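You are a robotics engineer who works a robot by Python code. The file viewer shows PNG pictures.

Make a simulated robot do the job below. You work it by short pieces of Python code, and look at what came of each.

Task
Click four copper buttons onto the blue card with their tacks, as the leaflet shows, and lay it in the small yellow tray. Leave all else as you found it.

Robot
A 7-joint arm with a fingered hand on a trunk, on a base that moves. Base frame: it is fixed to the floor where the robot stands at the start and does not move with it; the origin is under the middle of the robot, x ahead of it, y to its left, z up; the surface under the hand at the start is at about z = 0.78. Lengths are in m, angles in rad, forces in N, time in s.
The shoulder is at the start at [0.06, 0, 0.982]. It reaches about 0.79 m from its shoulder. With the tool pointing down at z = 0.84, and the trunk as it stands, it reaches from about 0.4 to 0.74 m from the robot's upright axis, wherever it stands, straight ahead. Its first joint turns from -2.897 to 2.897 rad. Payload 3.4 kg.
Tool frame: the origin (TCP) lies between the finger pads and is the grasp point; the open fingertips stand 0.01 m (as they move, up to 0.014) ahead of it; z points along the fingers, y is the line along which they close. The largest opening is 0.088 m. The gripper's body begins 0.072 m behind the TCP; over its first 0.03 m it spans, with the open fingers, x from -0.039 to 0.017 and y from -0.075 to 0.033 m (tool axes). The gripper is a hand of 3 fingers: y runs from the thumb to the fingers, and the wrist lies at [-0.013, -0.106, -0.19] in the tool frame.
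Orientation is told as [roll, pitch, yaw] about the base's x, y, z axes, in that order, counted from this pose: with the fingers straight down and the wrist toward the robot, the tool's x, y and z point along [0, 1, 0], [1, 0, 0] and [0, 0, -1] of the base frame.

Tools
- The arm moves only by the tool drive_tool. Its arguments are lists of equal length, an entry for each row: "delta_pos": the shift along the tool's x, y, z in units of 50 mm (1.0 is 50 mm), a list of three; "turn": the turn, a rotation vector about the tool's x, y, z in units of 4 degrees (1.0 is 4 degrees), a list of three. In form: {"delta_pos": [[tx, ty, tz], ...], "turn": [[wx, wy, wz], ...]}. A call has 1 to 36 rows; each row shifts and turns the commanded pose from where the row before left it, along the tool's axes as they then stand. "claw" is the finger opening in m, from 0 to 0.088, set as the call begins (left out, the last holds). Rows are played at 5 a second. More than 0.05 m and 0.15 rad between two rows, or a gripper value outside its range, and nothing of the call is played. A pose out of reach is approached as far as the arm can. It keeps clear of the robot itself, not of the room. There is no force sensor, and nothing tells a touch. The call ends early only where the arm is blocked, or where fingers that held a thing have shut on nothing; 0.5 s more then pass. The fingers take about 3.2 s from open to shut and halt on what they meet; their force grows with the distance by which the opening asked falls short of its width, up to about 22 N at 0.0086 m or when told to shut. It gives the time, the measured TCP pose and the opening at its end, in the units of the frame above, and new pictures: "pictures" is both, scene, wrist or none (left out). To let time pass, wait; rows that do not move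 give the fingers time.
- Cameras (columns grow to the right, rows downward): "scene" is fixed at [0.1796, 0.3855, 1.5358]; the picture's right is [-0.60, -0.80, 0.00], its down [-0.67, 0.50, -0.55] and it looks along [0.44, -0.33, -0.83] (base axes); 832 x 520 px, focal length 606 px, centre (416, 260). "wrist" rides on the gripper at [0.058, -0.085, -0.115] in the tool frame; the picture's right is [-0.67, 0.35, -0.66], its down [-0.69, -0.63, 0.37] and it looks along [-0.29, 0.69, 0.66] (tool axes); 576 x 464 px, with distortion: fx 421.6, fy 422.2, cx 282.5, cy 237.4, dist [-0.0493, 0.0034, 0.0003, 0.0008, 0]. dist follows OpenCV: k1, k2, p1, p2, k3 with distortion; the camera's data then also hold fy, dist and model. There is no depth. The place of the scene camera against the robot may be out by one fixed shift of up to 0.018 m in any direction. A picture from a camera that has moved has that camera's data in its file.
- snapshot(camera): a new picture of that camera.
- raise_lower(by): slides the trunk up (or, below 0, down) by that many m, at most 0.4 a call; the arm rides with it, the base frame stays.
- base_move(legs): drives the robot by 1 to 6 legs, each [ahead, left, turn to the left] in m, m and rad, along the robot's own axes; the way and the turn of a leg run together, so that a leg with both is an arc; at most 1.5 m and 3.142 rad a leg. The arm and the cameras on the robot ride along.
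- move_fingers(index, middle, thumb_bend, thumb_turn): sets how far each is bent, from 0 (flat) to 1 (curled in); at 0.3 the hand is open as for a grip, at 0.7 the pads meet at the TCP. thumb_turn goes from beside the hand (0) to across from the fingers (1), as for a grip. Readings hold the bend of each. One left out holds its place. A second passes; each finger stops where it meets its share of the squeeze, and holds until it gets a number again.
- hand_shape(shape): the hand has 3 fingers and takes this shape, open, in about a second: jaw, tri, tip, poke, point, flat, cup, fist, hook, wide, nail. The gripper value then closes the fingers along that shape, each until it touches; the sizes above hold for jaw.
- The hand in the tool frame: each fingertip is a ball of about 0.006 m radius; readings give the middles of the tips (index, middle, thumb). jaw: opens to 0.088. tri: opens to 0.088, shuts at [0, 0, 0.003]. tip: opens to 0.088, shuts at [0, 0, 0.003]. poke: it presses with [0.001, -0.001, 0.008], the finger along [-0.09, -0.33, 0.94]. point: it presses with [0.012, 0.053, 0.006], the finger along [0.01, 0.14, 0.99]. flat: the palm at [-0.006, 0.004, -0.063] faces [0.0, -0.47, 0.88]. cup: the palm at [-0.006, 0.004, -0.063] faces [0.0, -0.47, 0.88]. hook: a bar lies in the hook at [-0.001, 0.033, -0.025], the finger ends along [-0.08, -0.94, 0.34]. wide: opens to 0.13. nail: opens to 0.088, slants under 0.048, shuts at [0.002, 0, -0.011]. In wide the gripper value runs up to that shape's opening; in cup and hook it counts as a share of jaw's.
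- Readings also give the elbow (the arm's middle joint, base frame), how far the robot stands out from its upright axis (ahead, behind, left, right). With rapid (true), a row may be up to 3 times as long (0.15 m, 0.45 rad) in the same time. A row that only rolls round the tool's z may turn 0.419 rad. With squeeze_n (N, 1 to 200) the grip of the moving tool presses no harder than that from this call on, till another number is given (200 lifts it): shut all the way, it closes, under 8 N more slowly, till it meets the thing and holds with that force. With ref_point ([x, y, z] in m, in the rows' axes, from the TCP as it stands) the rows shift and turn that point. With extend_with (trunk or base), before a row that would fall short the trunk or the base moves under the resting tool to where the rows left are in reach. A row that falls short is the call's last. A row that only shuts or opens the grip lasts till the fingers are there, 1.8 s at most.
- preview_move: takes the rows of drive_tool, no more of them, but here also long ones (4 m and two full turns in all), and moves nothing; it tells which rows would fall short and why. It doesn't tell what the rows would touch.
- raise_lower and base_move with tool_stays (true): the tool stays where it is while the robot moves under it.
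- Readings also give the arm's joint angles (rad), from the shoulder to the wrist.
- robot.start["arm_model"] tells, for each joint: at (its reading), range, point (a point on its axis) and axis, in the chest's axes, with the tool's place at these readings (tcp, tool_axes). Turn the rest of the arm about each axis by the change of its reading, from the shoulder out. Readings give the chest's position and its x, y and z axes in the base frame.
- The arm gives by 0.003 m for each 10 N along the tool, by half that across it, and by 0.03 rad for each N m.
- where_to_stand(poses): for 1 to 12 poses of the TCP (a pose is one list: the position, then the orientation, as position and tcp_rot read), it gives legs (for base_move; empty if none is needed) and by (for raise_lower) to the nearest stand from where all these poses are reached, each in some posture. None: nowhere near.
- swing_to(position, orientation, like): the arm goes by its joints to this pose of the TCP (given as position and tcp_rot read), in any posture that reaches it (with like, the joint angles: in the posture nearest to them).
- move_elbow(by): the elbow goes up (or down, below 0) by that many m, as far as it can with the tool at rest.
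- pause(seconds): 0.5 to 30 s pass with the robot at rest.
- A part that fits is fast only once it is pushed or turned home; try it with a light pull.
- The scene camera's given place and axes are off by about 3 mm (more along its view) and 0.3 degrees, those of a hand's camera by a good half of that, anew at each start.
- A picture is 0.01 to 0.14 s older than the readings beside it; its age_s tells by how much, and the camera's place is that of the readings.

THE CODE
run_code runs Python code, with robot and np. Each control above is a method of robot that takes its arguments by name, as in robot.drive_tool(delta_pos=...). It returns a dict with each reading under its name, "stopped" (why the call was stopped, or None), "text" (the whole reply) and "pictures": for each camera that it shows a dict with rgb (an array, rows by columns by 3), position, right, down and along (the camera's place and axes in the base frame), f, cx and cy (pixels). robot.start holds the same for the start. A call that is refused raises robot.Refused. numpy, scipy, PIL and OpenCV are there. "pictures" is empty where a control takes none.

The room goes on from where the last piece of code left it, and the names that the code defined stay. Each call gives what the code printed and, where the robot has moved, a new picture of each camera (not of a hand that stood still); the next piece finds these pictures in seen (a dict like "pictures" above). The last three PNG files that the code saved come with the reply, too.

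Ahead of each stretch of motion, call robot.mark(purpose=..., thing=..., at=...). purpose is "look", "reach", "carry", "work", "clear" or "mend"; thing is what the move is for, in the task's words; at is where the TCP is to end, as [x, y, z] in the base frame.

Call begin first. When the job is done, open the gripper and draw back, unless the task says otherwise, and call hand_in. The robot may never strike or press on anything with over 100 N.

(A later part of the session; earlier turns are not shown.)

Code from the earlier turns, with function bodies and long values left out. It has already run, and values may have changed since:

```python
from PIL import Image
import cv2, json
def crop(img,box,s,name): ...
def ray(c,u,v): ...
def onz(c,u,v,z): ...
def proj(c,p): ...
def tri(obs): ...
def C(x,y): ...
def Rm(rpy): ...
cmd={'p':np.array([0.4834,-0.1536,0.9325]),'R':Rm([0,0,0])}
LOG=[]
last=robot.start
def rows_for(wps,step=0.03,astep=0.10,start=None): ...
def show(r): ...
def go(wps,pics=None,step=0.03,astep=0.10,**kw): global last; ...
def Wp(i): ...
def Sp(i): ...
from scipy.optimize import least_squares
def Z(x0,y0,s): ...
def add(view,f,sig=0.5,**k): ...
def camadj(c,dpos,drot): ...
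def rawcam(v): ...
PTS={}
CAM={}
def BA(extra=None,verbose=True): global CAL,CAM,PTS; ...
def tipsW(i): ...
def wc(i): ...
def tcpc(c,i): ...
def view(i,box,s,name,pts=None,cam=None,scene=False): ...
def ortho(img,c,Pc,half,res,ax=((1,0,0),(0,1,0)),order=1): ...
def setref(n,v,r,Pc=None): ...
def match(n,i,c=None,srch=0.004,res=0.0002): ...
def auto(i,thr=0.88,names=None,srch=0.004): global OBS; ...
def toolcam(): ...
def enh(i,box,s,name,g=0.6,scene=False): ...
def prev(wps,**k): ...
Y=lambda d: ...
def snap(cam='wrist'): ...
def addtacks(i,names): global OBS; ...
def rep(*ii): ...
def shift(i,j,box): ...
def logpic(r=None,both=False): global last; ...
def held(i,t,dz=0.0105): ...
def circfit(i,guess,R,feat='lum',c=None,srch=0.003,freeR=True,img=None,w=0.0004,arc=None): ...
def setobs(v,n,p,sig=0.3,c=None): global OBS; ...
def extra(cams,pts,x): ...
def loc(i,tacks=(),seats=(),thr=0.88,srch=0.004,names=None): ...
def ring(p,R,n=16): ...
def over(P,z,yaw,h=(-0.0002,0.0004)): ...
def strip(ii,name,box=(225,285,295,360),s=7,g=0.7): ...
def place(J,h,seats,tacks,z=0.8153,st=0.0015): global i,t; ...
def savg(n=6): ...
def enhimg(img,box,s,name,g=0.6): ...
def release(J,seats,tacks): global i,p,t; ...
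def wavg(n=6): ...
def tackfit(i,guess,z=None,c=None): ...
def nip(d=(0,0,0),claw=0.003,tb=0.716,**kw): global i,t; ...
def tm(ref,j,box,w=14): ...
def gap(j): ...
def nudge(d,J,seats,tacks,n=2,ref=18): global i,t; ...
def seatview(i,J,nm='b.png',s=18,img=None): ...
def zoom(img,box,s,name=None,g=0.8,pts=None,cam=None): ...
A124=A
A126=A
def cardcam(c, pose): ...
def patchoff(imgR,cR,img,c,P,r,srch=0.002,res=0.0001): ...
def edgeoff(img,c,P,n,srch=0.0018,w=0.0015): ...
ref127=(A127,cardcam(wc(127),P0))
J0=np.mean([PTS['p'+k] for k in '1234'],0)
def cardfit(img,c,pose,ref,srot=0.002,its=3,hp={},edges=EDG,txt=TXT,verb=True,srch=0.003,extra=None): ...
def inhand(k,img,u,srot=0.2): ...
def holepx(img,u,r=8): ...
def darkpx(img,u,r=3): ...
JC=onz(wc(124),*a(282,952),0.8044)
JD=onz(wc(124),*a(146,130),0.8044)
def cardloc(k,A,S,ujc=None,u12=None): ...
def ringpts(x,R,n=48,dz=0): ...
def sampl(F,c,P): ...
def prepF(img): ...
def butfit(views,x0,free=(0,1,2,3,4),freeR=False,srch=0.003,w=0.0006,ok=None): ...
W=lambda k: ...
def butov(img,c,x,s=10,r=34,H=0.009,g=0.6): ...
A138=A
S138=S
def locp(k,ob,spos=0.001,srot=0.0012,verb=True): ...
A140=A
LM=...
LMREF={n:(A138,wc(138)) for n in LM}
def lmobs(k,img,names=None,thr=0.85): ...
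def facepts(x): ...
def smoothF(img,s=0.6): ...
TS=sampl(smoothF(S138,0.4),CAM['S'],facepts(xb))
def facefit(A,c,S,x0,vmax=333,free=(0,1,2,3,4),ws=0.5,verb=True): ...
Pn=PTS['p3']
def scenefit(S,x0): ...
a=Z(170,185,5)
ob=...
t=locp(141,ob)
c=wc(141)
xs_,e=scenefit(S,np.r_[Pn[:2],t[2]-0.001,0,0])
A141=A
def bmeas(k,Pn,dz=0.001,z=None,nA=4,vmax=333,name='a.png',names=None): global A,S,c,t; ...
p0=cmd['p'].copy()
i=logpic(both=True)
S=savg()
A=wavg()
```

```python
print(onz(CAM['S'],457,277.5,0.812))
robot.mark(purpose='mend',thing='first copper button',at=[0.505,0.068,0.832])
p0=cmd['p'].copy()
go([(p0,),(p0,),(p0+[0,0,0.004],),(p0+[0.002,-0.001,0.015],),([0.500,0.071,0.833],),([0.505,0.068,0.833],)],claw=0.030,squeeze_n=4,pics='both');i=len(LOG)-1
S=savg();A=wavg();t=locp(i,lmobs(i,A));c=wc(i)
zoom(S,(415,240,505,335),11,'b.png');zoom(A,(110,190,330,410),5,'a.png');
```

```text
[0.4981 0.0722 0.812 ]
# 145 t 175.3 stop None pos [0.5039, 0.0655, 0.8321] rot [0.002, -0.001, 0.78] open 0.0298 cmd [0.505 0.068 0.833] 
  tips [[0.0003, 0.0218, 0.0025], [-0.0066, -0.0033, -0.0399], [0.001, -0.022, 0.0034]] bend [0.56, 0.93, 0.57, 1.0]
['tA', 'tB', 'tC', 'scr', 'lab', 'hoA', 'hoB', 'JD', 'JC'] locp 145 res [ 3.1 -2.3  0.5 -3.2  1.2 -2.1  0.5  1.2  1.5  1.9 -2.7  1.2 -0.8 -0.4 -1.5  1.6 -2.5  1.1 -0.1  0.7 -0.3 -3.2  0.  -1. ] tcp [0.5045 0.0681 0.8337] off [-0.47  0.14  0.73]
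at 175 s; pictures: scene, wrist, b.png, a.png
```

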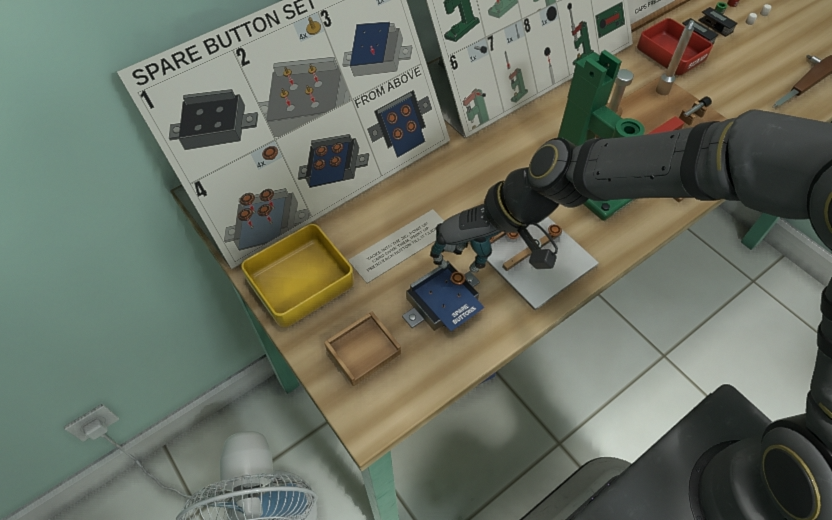

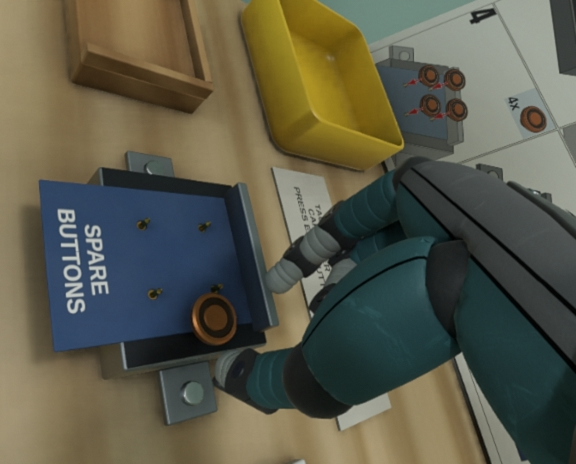

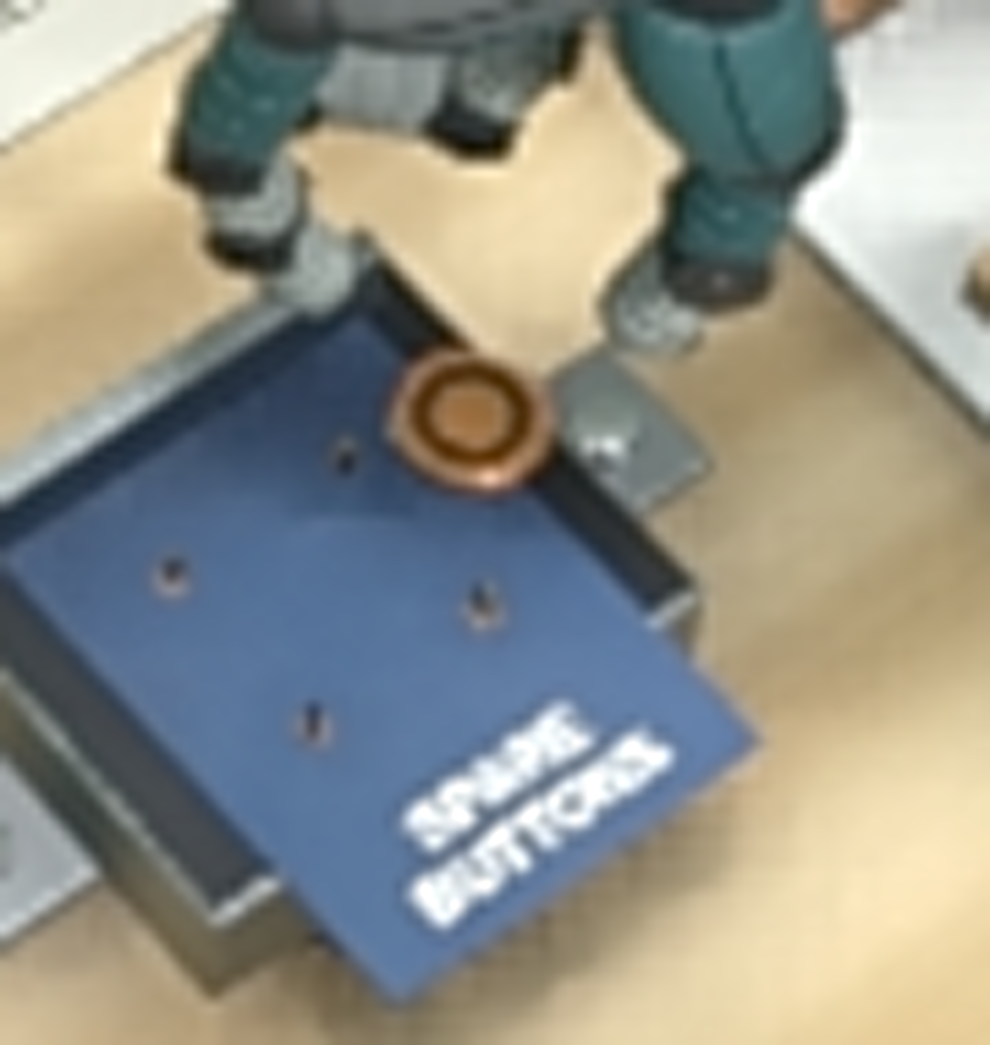

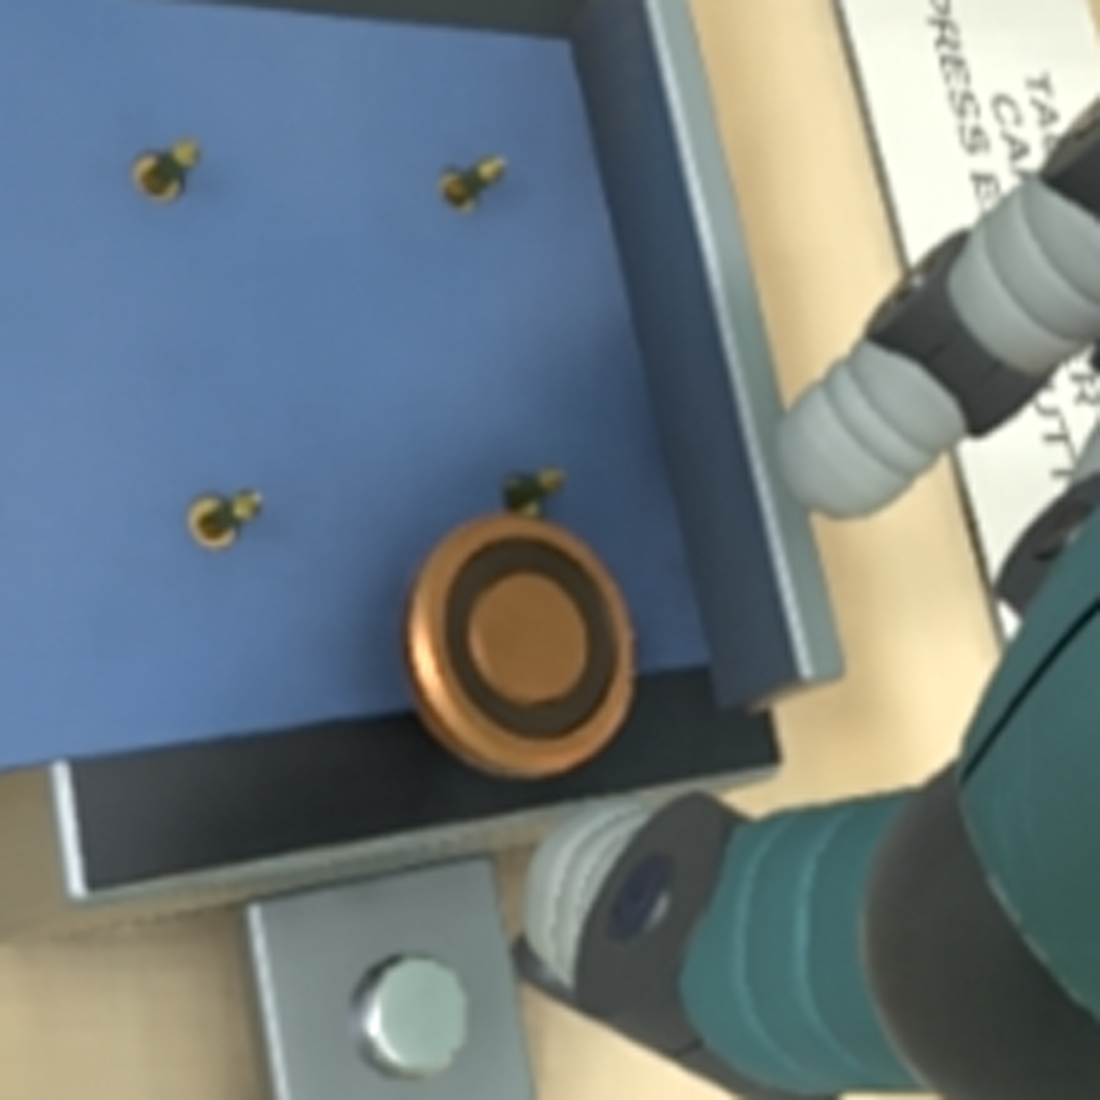

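```python
A145=A;S145=S
FIX=['scr','scr2','lab','hoA','hoB','JD','JC']
t=locp(145,lmobs(145,A,FIX));c=wc(145)
for n in ('tA','tB','tC'): LMREF[n]=(A145,c)
x0=np.r_[onz(c,215,317.5,0.815),0,0]
x,q=butfit([(A,c,1),(S,CAM['S'],1)],x0,free=(0,1,2));print(x[:3],q)
xs_,e=scenefit(S,x[:5]);xw=facefit(A,c,None,x[:5],vmax=500,free=(0,1,3,4));print(xs_,e);print(tri([(c,*proj(c,xw[:3])),(CAM['S'],*proj(CAM['S'],xs_[:3]+[0,0.00026,0]))]))
facefit(A,c,None,x[:5],vmax=500)
ED3=[([-0.05,y,0],[-1,0,0]) for y in(0.022,0.0,-0.024)]+[([xx,0.03,0],[0,1,0]) for xx in(-0.04,0,0.02)]+[([xx,-0.03,0],[0,-1,0]) for xx in(-0.04,-0.02)]
PJ=cardfit(A,c,np.r_[J0[:2],0.8054,0,0,0],ref127,srot=0.005,edges=ED3);print(PJ[:3],np.degrees(PJ[3:]))
def pinview(A,c,k,s=24,P=None):
    P=PTS['p'+k] if P is None else P;u=proj(c,P+[0,0,0.004]).astype(int);box=(u[0]-13,u[1]-11,u[0]+13,u[1]+11)
    o=zoom(A,box,s,g=0.7)
    for rr,dz in ((0.0011,0.0),(0.0011,0.0047),(0.0001,0.008)):
        q=(proj(c,np.array(ring(P+[0,0,dz],rr,24)))+.5-box[:2])*s;cv2.polylines(o,[np.round(q).astype(np.int32)],True,(255,0,0),1)
    return o
Image.fromarray(np.vstack([np.hstack([pinview(A,c,k) for k in kk]) for kk in ('41','32')])).save('a.png')
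print(tri([(wc(138),367.5,428),(wc(20),*Z(*(proj(wc(20),PTS['b2']).astype(int)-40),5)(308,678-400))]))
```

```text
['scr', 'lab', 'hoA', 'hoB', 'JD', 'JC'] locp 145 res [ 1.8 -0.   1.8  2.  -1.2  0.8 -0.1 -0.3 -0.1  0.  -0.9 -1.2 -0.3  0.2 -0.7 -1.3 -0.8 -0.2] tcp [0.5043 0.0676 0.8334] off [-0.69 -0.43  0.36]
[0.496  0.0732 0.8159] 1.0626981397182471
face [0.496  0.0732 0.8159] tilt [0.5 2.1] rms 0.19 vis 1.0
[0.4963 0.0731 0.8159 0.     0.    ] 0.3993824677338047
(array([0.4963, 0.0732, 0.8155]), [array([0.28, 0.01]), array([0.03, 0.06])])
face [0.4977 0.0736 0.8134] tilt [0.9 0.3] rms 0.16 vis 1.0
cardfit n 5 res [ 0.   0.2 -0.2 -0.2  0.3 -0.3 -0.  -0.   0.1  0.1  0.2 -0.8 -0.6 -0.5  0.   0.6 -0.2 -0.4] sd [0.14 0.19 0.41 4.44 4.6  2.34]
[0.4909 0.1006 0.8056] [ 0.0466 -0.1079  0.6004]
(array([ 0.5283, -0.0571,  0.8013]), [array([-0.1 , -0.07]), array([0.04, 0.02])])
at 175 s; pictures: a.png
```

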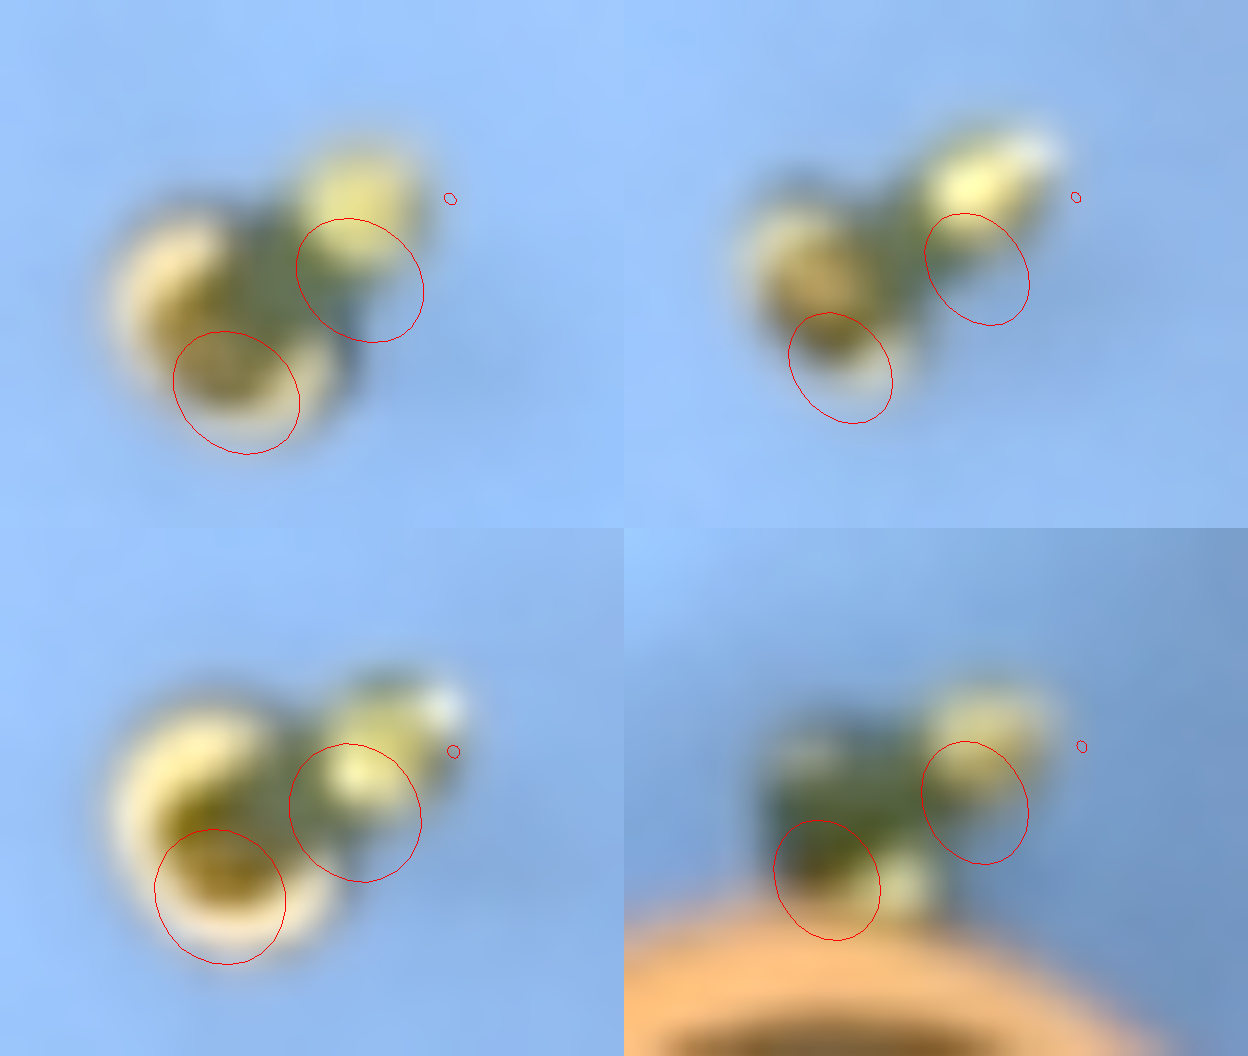

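```python
Image.fromarray(np.vstack([np.hstack([pinview(A126,wc(126),k) for k in kk]) for kk in ('41','32')])).save('a.png')
rows=[]
for k,im_ in ((124,A124),(126,A126),(141,A141),(145,A145)):
    row=[]
    for P in (JC,JD,PTS['scr'],PTS['scr2'],LM['hoA'][0]):
        u=proj(wc(k),P).astype(int);row.append(zoom(im_,(u[0]-14,u[1]-14,u[0]+14,u[1]+14),10,pts=[P],cam=wc(k)))
    rows.append(np.hstack(row))
Image.fromarray(np.vstack(rows)).save('b.png');print([PTS['p'+k] for k in '1234'])
```

```text
[array([0.5055, 0.1138, 0.8042]), array([0.5053, 0.0863, 0.8042]), array([0.4773, 0.0856, 0.8042]), array([0.4774, 0.1138, 0.8041])]
at 175 s; pictures: a.png, b.png
```

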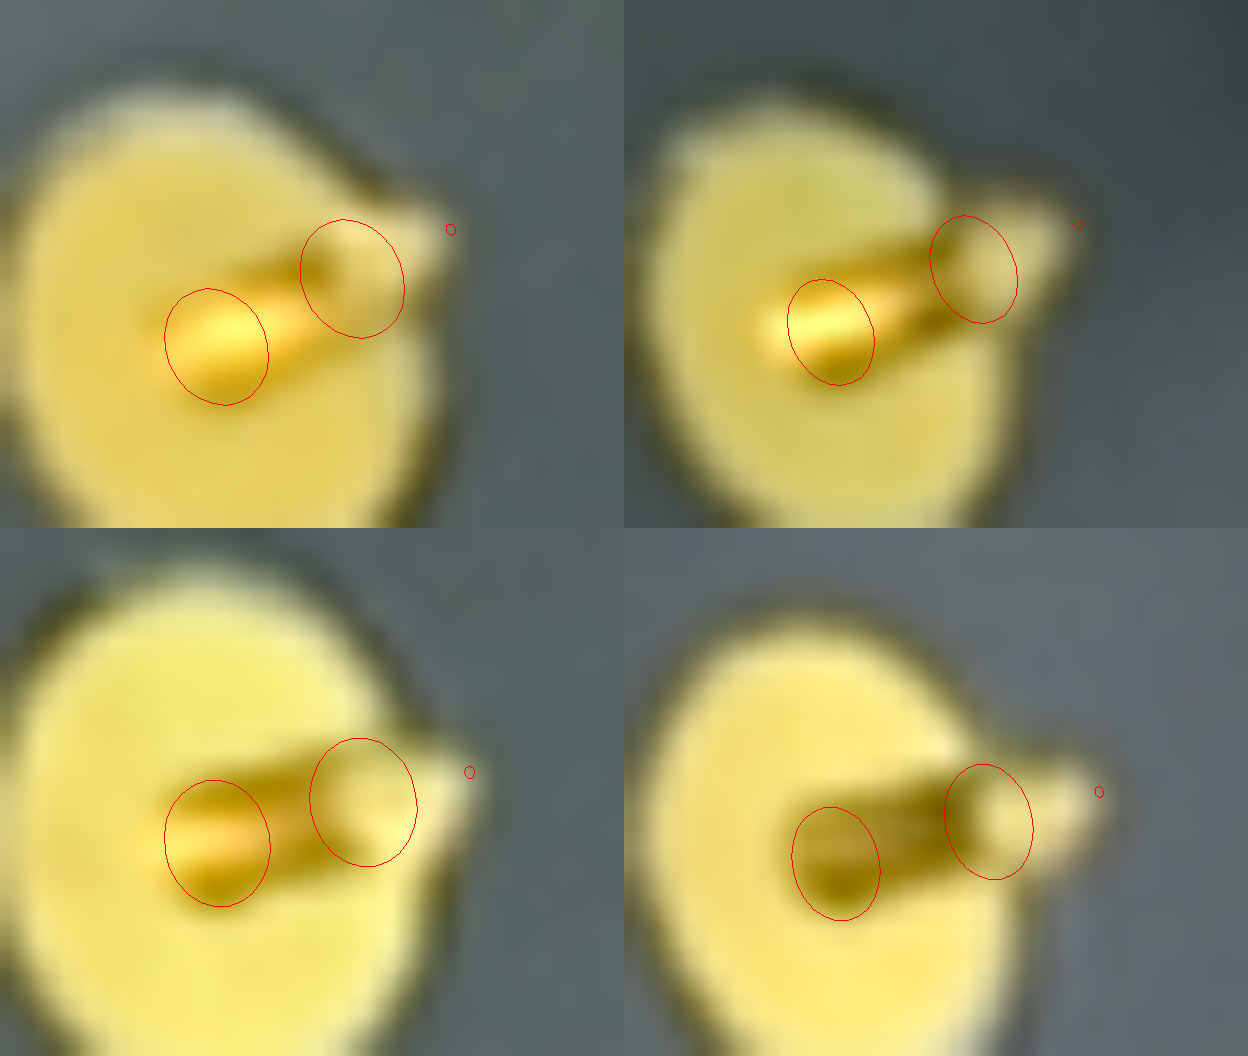

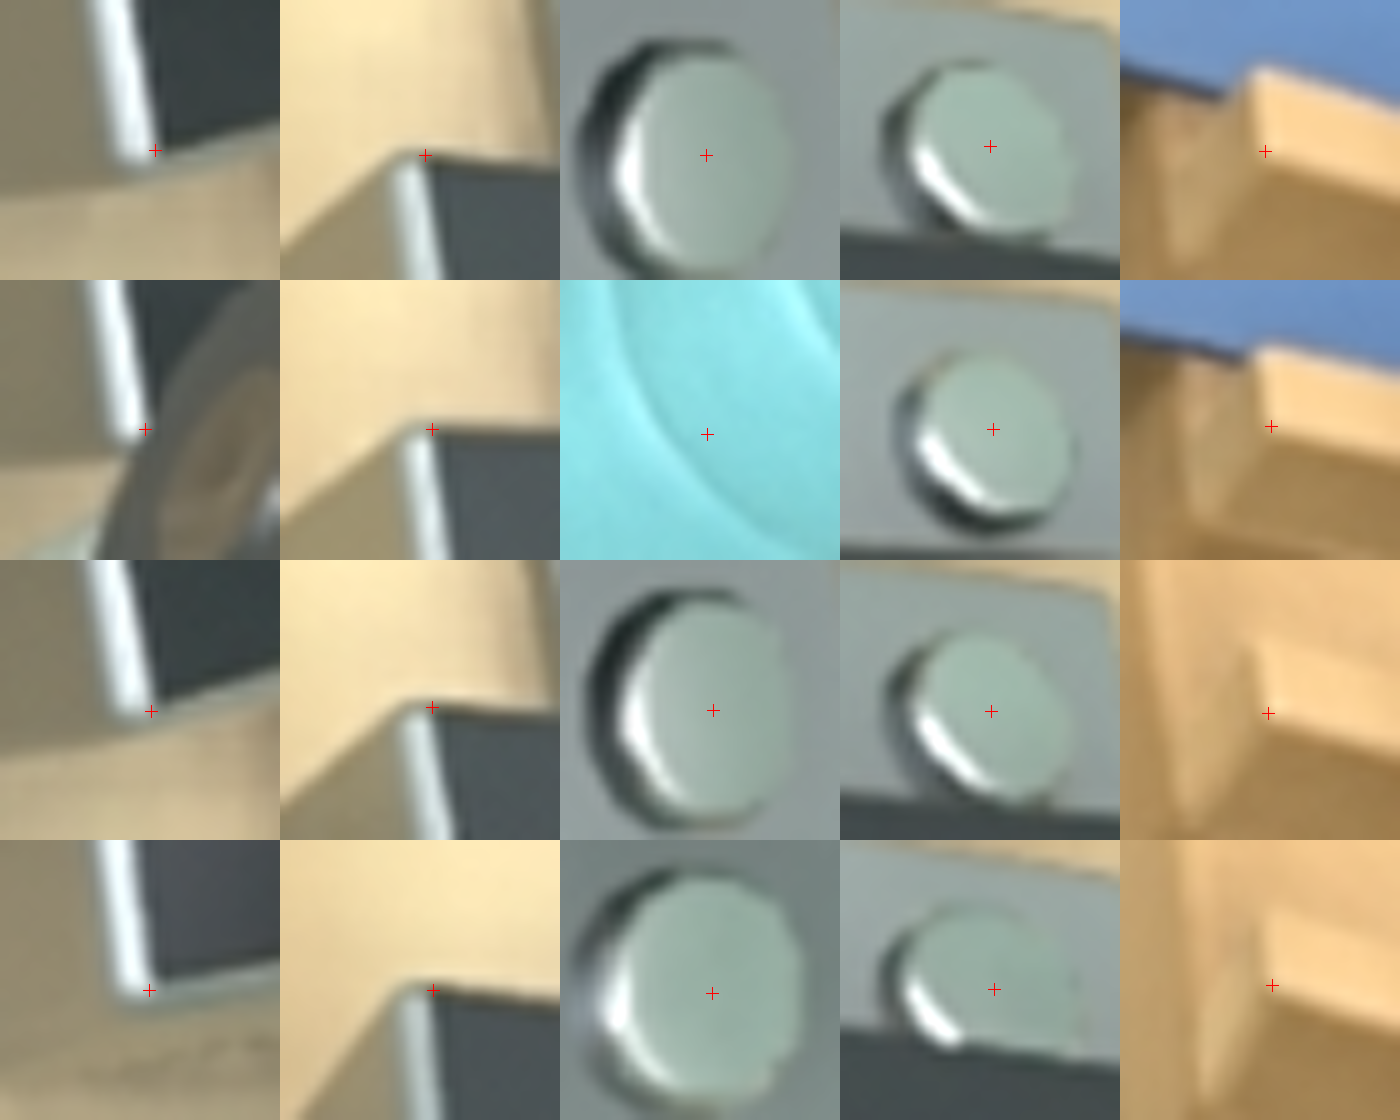

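```python
S126=Sp(126)['rgb']
rows=[]
for im_ in (S126,S138,S145):
    row=[]
    for k in '1234':
        P=PTS['p'+k];u=proj(CAM['S'],P+[0,0,0.003]).astype(int);row.append(zoom(im_,(u[0]-5,u[1]-5,u[0]+7,u[1]+7),30,pts=[P,P+[0,0,0.008]],cam=CAM['S']))
    rows.append(np.hstack(row))
Image.fromarray(np.vstack(rows)).save('b.png')
Image.fromarray(np.vstack([np.hstack([pinview(im_,wc(j),k,s=15) for k in '1234']) for j,im_ in ((138,A138),(140,A140),(142,LOG[142]['A']),(145,A145))])).save('a.png')
```

```text
at 175 s; pictures: b.png, a.png
```

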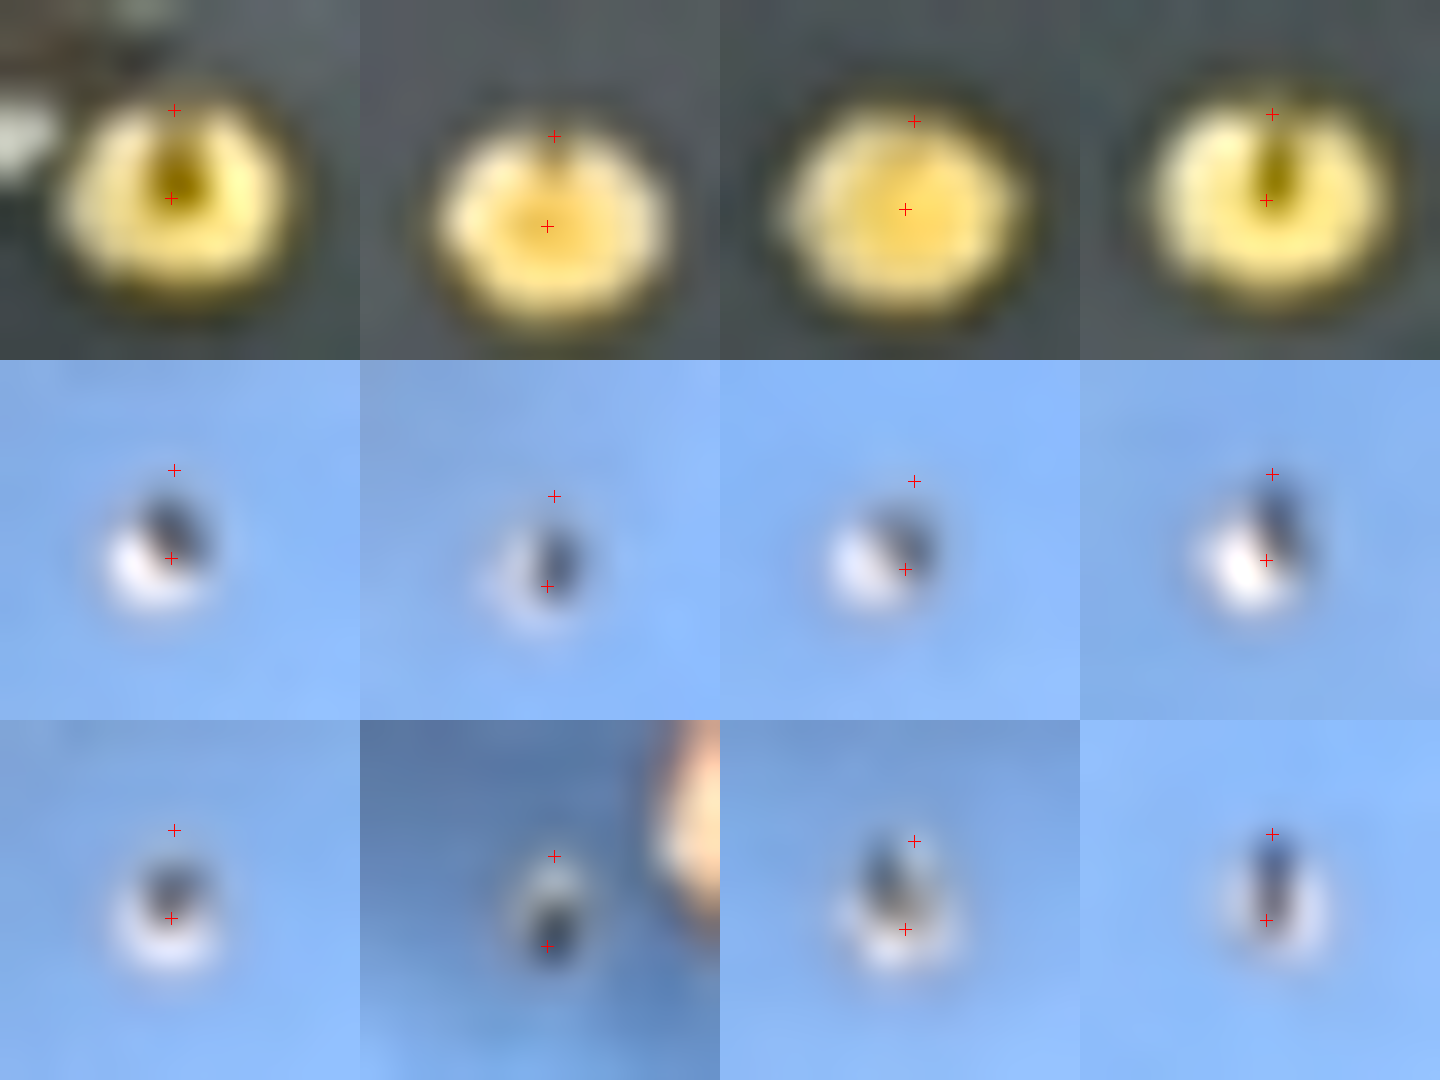

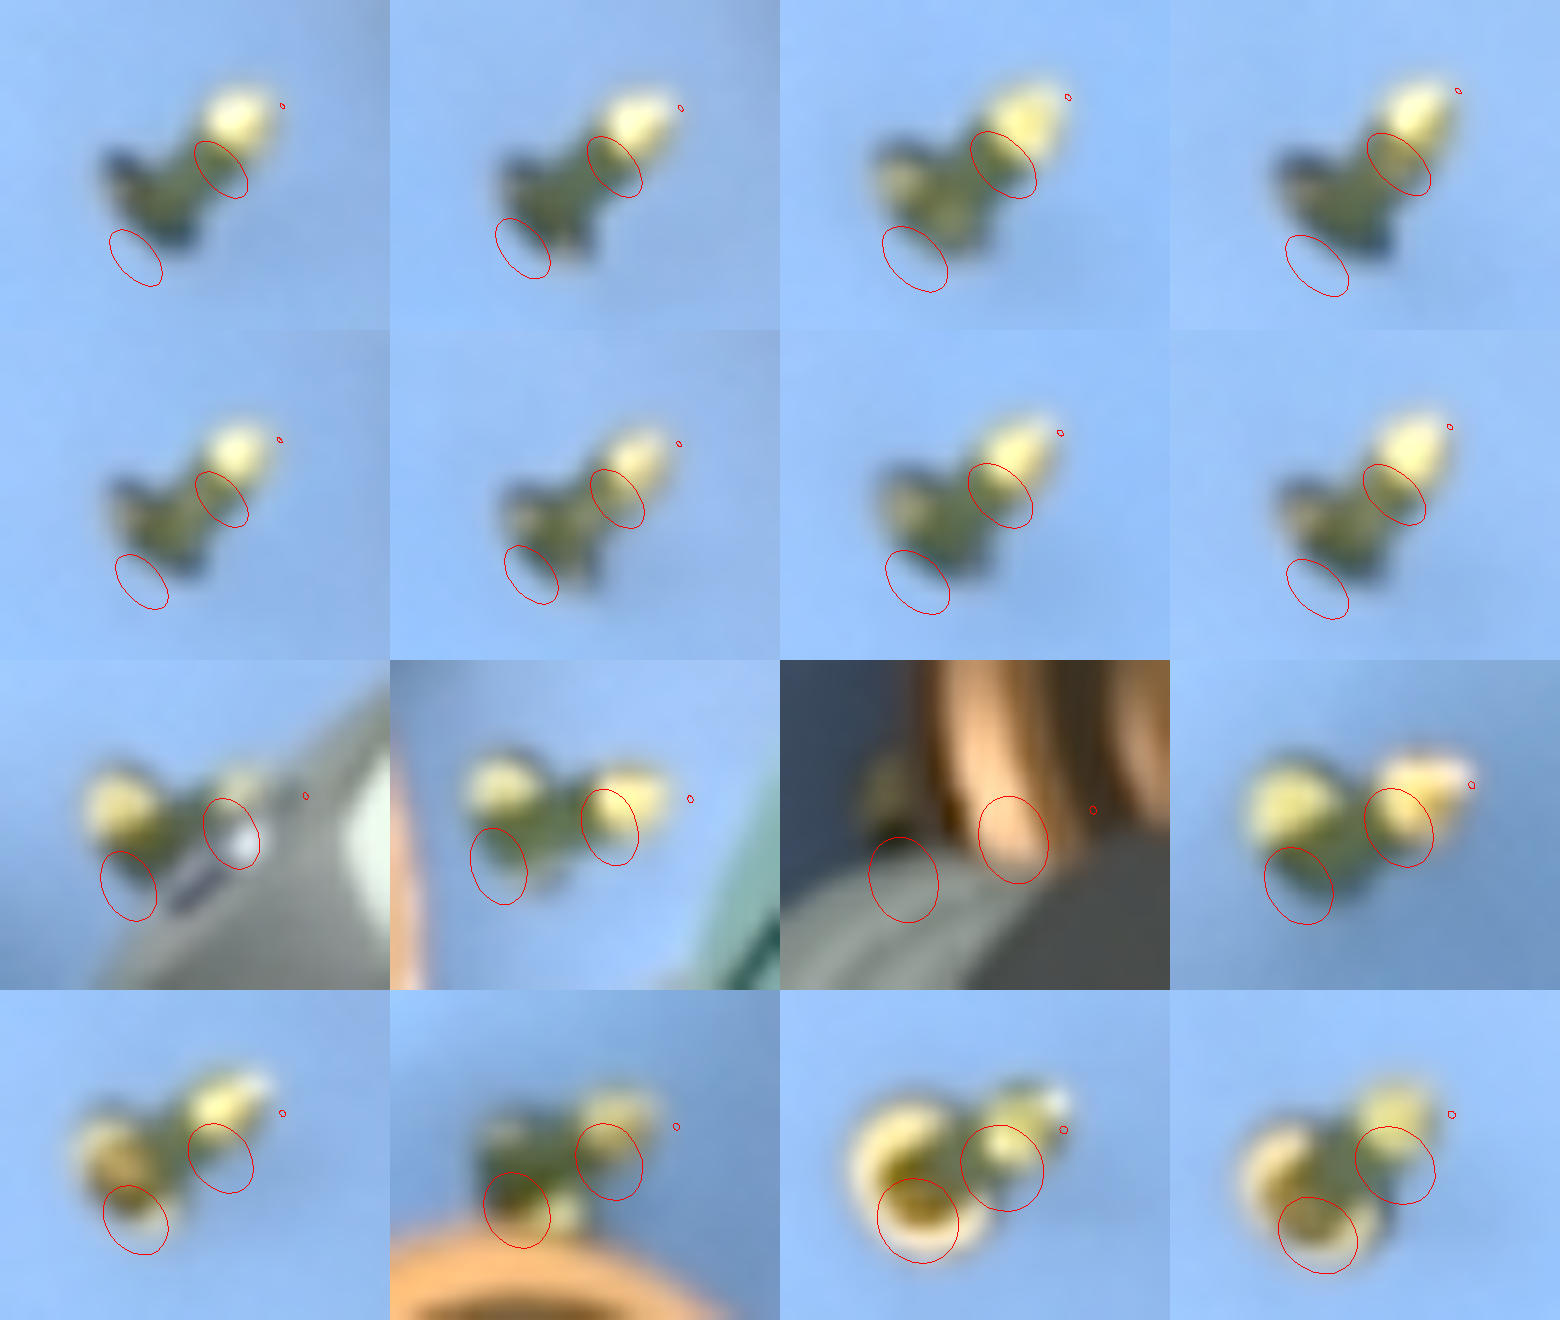

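```python
def conepx(A,c,P,r=4):
    u=proj(c,P+[0,0,0.006]);im=np.asarray(A,float)
    if not(8<u[0]<567 and 8<u[1]<455): return None,0
    dirn=proj(c,P+[0,0,0.007])-u;L=np.linalg.norm(dirn);dirn/=L
    for _ in range(4):
        u0=np.round(u).astype(int);I=im[u0[1]-r:u0[1]+r+1,u0[0]-r:u0[0]+r+1];yy,xx=np.mgrid[-r:r+1,-r:r+1]
        F=I[...,0]*((xx+u0[0]-u[0])**2+(yy+u0[1]-u[1])**2<(r-0.5)**2);bg=np.percentile(I[...,0],30);pk=F.max();F=np.clip(F-bg-0.3*(pk-bg),0,0.45*(pk-bg))
        if F.sum()<=0: return None,0
        u=np.array([(F*xx).sum(),(F*yy).sum()])/F.sum()+u0
    col=(I*F[...,None]).sum((0,1))/F.sum()
    ring_=im[np.round(u[1]+6*np.sin(np.arctan2(dirn[1],dirn[0])+np.linspace(-1.6,1.6,9))).astype(int),np.round(u[0]+6*np.cos(np.arctan2(dirn[1],dirn[0])+np.linspace(-1.6,1.6,9))).astype(int)]
    ok=(col[0]>col[2]*1.0) and np.all(ring_[:,2]>1.15*ring_[:,1])
    return u,int(ok)
for j,im_ in ((138,A138),(141,A141),(142,LOG[142]['A']),(145,A145)):
    print(j,[(np.round(conepx(im_,wc(j),PTS['p'+k])[0]-proj(wc(j),PTS['p'+k]+[0,0,0.006]),1),conepx(im_,wc(j),PTS['p'+k])[1]) for k in '1234'])
def pinobs(k,A,free,c=None):
    c=c or wc(k);ob=[]
    for n in free:
        u,ok=conepx(A,c,PTS['p'+n])
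        if ok: ob.append((PTS['p'+n]+[0,0,0.006],u,0.15));print('pin'+n,end=' ')
    return ob
c=wc(145);po=pinobs(145,A145,'1234');ob=[(o[0],o[1],0.8) for o in lmobs(145,A145,FIX)]+po
t=locp(145,ob);c=wc(145)
xs_,e=scenefit(S145,x[:5]);xw=facefit(A145,c,None,x[:5],vmax=500,free=(0,1,3,4));print(tri([(c,*proj(c,xw[:3])),(CAM['S'],*proj(CAM['S'],xs_[:3]+[0,0.00026,0]))]))
print(onz(c,*proj(c,xw[:3]),0.8151),onz(CAM['S'],*proj(CAM['S'],xs_[:3]+[0,0.00026,0]),0.8151))
prev([([0.4968,0.0728,0.826],Y(24)),([0.4968,0.0728,0.817],Y(24))])
```

```text
138 [(array([-0.6, -1.8]), 1), (array([-0.2, -1.5]), 1), (array([ 0. , -1.2]), 1), (array([-0.5, -1.7]), 1)]
141 [(array([-0.7, -1.7]), 0), (array([-0.4, -0.9]), 1), (array([ 2. , -3.2]), 0), (array([ 0.1, -0.6]), 1)]
142 [(array([-1. , -0.5]), 0), (array([-0.7, -1.1]), 1), (array([-3. , -1.3]), 0), (array([-0.4, -1.5]), 1)]
145 [(array([-1.2, -2.6]), 1), (array([-1.2, -2.2]), 1), (array([-0.3, -1.7]), 1), (array([-1.5, -2. ]), 1)]
pin1 pin2 pin3 pin4 ['scr', 'lab', 'hoA', 'hoB', 'JD', 'JC'] locp 145 res [-0.3 -2.6 -0.3 -0.8 -1.9 -1.1 -1.5 -1.6 -1.4 -2.  -1.6 -3.5  0.3  5.1  1.1  0.9 -5.8 -3.1  2.3  0.6 -0.  -0.9 -0.5  0.3  0.2 -0.9] tcp [0.5046 0.0665 0.8336] off [-0.37 -1.54  0.61]
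face [0.4963 0.0723 0.8159] tilt [0.7 2. ] rms 0.19 vis 1.0
(array([0.4971, 0.0726, 0.8144]), [array([-0.43, -0.07]), array([-0.02, -0.13])])
[0.4969 0.0724 0.8151] [0.4966 0.073  0.8151]
every row is in reach
fingertips at the last pose, as now bent (base frame): [[0.516, 0.08, 0.813], [0.497, 0.064, 0.856], [0.476, 0.063, 0.813]]
at 175 s; pictures: scene, wrist
```

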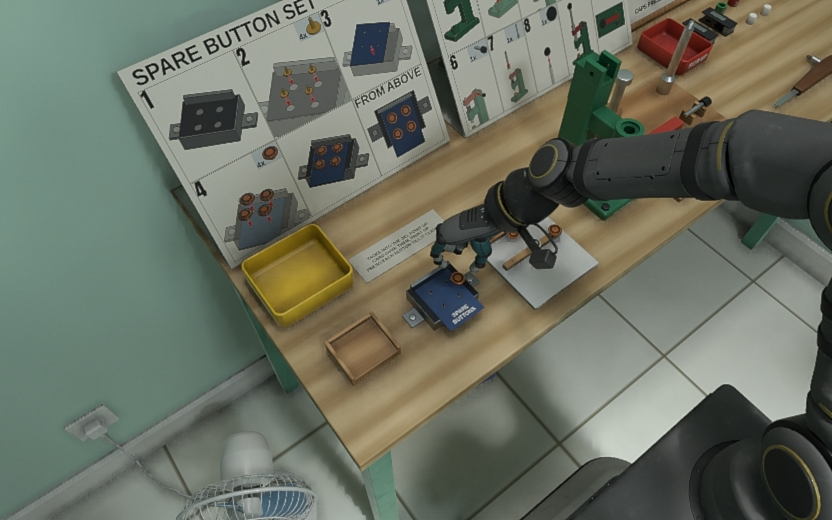

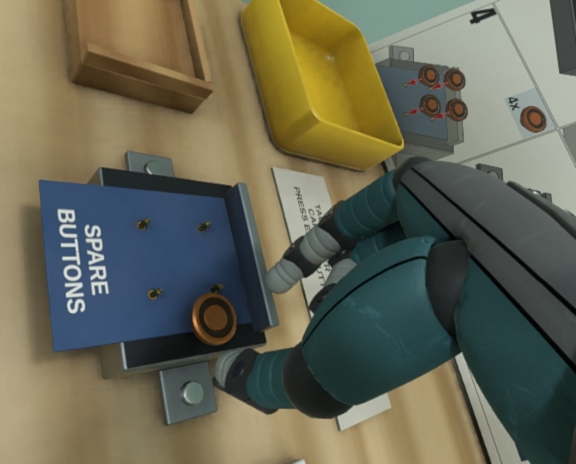

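```python
PTS['p3']=np.array([0.4777,0.0856,0.8042])
for n in ('tA','tB','tC','scr','JC','JD','hoA','hoB','lab'): LMREF[n]=(A145,wc(145))
B=np.array([0.4968,0.0727,0.8151]);R24=Rm(Y(25));OFFB=np.array([0.0,-0.0008,0.0005])
q=B-R24@np.array([0.0004,0.0,0.0022])-OFFB
robot.mark(purpose='mend',thing='first copper button',at=q.tolist())
go([(q+[0,0,0.011],R24),(q+[0,0,0.004],),(q,)],claw=0.0268,pics='wrist');i=len(LOG)-1
def bmeas(k,Pn,free,dz=0.002,z=None,nA=4,vmax=333,name='a.png',names=None,x0=None):
    global A,S,t,c
    A=wavg(nA);S=savg();LOG[k]['A']=A;LOG[k]['S']=S
    ob=[(o[0],o[1],0.5) for o in lmobs(k,A,names)];locp(k,ob,verb=False)
    t=locp(k,ob+pinobs(k,A,free));c=wc(k)
    xs_,e=scenefit(S,np.r_[(Pn if x0 is None else x0)[:2],t[2]-dz if z is None else z,0,0]);xs_[1]+=0.00026
    g=xs_.copy()
    if e>0.6: g[:2]=(Pn if x0 is None else x0)[:2]
    x=facefit(A,c,None,g,free=(0,1,3,4),vmax=vmax)
    P,_=tri([(c,*proj(c,x[:3])),(CAM['S'],*proj(CAM['S'],xs_[:3]))])
    print('px',proj(c,x[:3]).round(1),'in hand',np.round(cmd['R'].T@(x[:3]-t)*1000,2),'| wrist-pin',np.round((x[:3]-Pn)*1000,2),'scene-pin',np.round((xs_[:2]-Pn[:2])*1000,2),round(e,2),'tri',np.round((P-Pn)*1000,2))
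    Image.fromarray(np.hstack([butov(A,c,x,s=6,r=65),butov(S,CAM['S'],x,s=13,r=30)])).save(name);return x
x=bmeas(i,B,'134',z=0.8151,vmax=345);print(last['joint angles'])
```

```text
# 146 t 176.9 stop None pos [0.4965, 0.0715, 0.8155] rot [-0.001, 0.007, 0.429] open 0.0268 cmd [0.497  0.0731 0.8168] 
  tips [[0.0006, 0.0189, 0.003], [-0.0066, -0.0033, -0.0399], [0.0002, -0.0203, 0.0029]] bend [0.57, 0.93, 0.58, 1.0]
['tA', 'tB', 'tC', 'lab', 'scr2', 'hoB', 'JD', 'JC'] pin1 pin3 pin4 locp 146 res [-0.5 -0.4 -0.   0.2  0.  -0.3 -0.4 -0.4 -1.8 -1.2  1.4  0.1  1.8  1.7  3.4  4.2  1.6  1.8 -0.3 -1.7 -1.7 -0.2  0.4 -0.7  1.  -0.1 -0.2 -0.5] tcp [0.4966 0.0721 0.8167] off [-0.37 -1.04 -0.12]
face [0.4967 0.0727 0.8151] tilt [-0.   0.7] rms 0.25 vis 1.0
px [260.1 317.7] in hand [0.49 0.3  1.58] | wrist-pin [-0.13 -0.03  0.  ] scene-pin [-0.14  0.33] 0.33 tri [ 0.16 -0.01 -0.48]
[0.281, 0.344, 0.356, 2.094, 0.757, 0.176, -1.122]
at 177 s; pictures: scene, wrist, a.png
```

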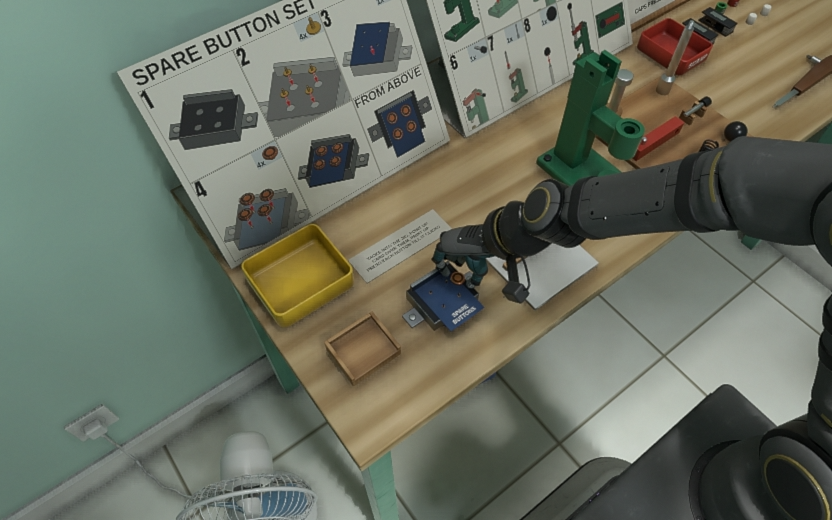

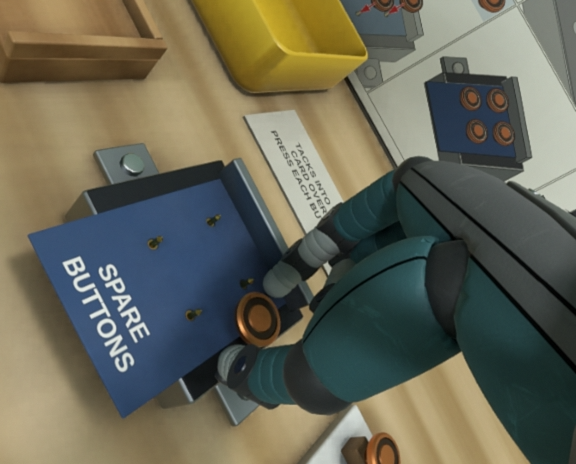

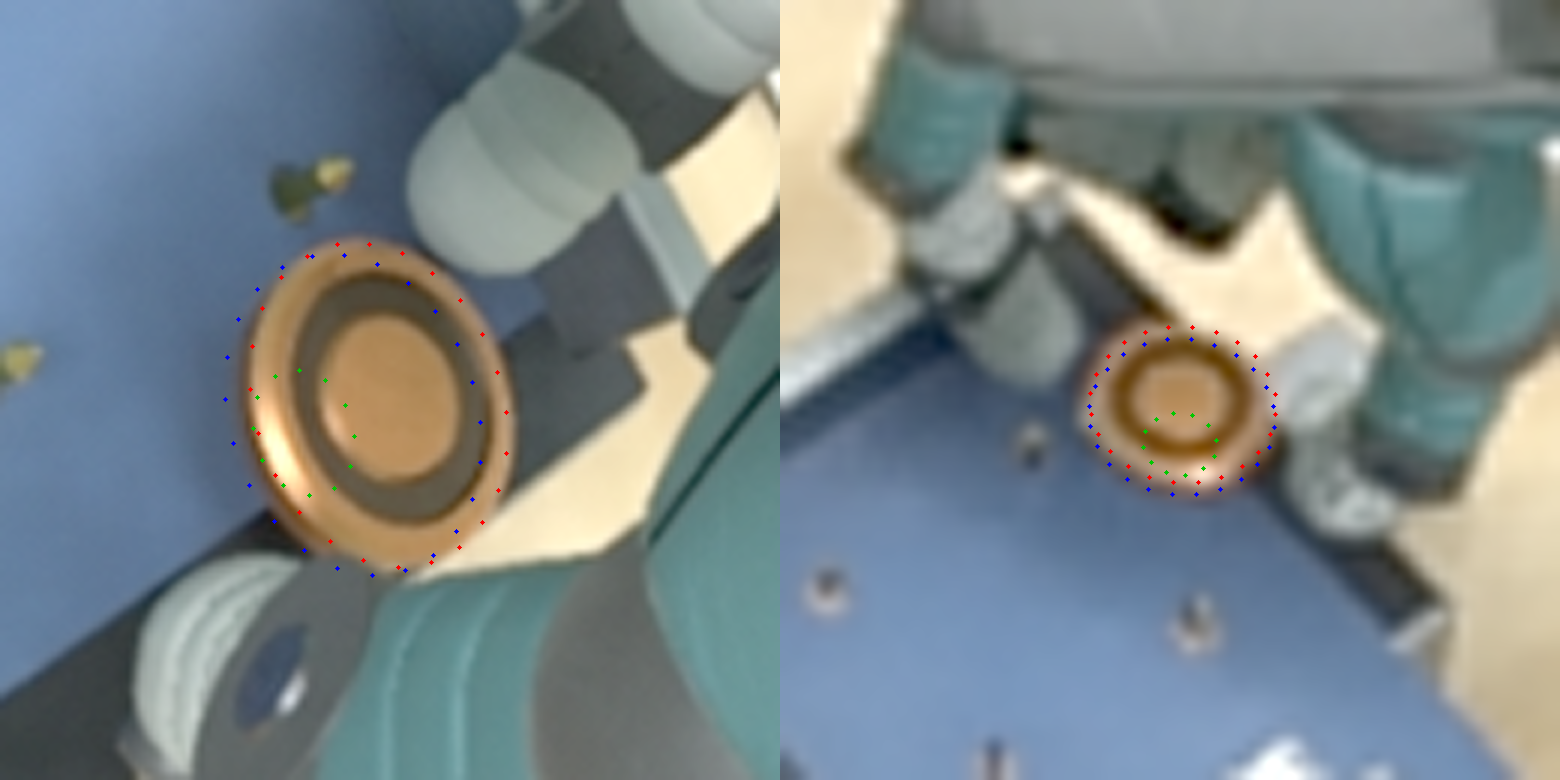

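```python
p0=cmd['p']+[0,0,0.0010]
go([(p0,)]*3,claw=0.017,squeeze_n=4,pics='wrist');i0=len(LOG)-1
x=bmeas(i0,B,'134',z=0.8150,vmax=330)
```

```text
# 147 t 178.1 stop None pos [0.4965, 0.0717, 0.8157] rot [-0.004, 0.005, 0.43] open 0.0185 cmd [0.497  0.0731 0.8178] 
  tips [[-0.0003, 0.0144, 0.0033], [-0.0074, -0.0038, -0.0448], [0.0, -0.0147, 0.0023]] bend [0.63, 0.96, 0.62, 1.0]
['tA', 'tB', 'tC', 'lab', 'scr2', 'hoB', 'JD', 'JC'] pin1 pin3 pin4 locp 147 res [-0.9  0.7  0.4  0.7 -0.2  0.3 -0.2 -0.1 -2.2 -1.3  1.2 -0.1  1.2  1.3  1.8  4.6 -0.7  3.   1.9 -5.1 -1.1 -0.9  0.6 -0.8  1.1 -0.8  0.3  1. ] tcp [0.4971 0.072  0.8173] off [ 0.11 -1.19 -0.5 ]
face [0.4968 0.0724 0.815 ] tilt [-0.7  0.7] rms 0.27 vis 0.78
px [259.9 318.9] in hand [ 0.54 -0.05  2.3 ] | wrist-pin [ 0.01 -0.28 -0.1 ] scene-pin [-0.5  -0.04] 0.41 tri [-0.55 -0.05  0.34]
at 178 s; pictures: scene, wrist, a.png
```

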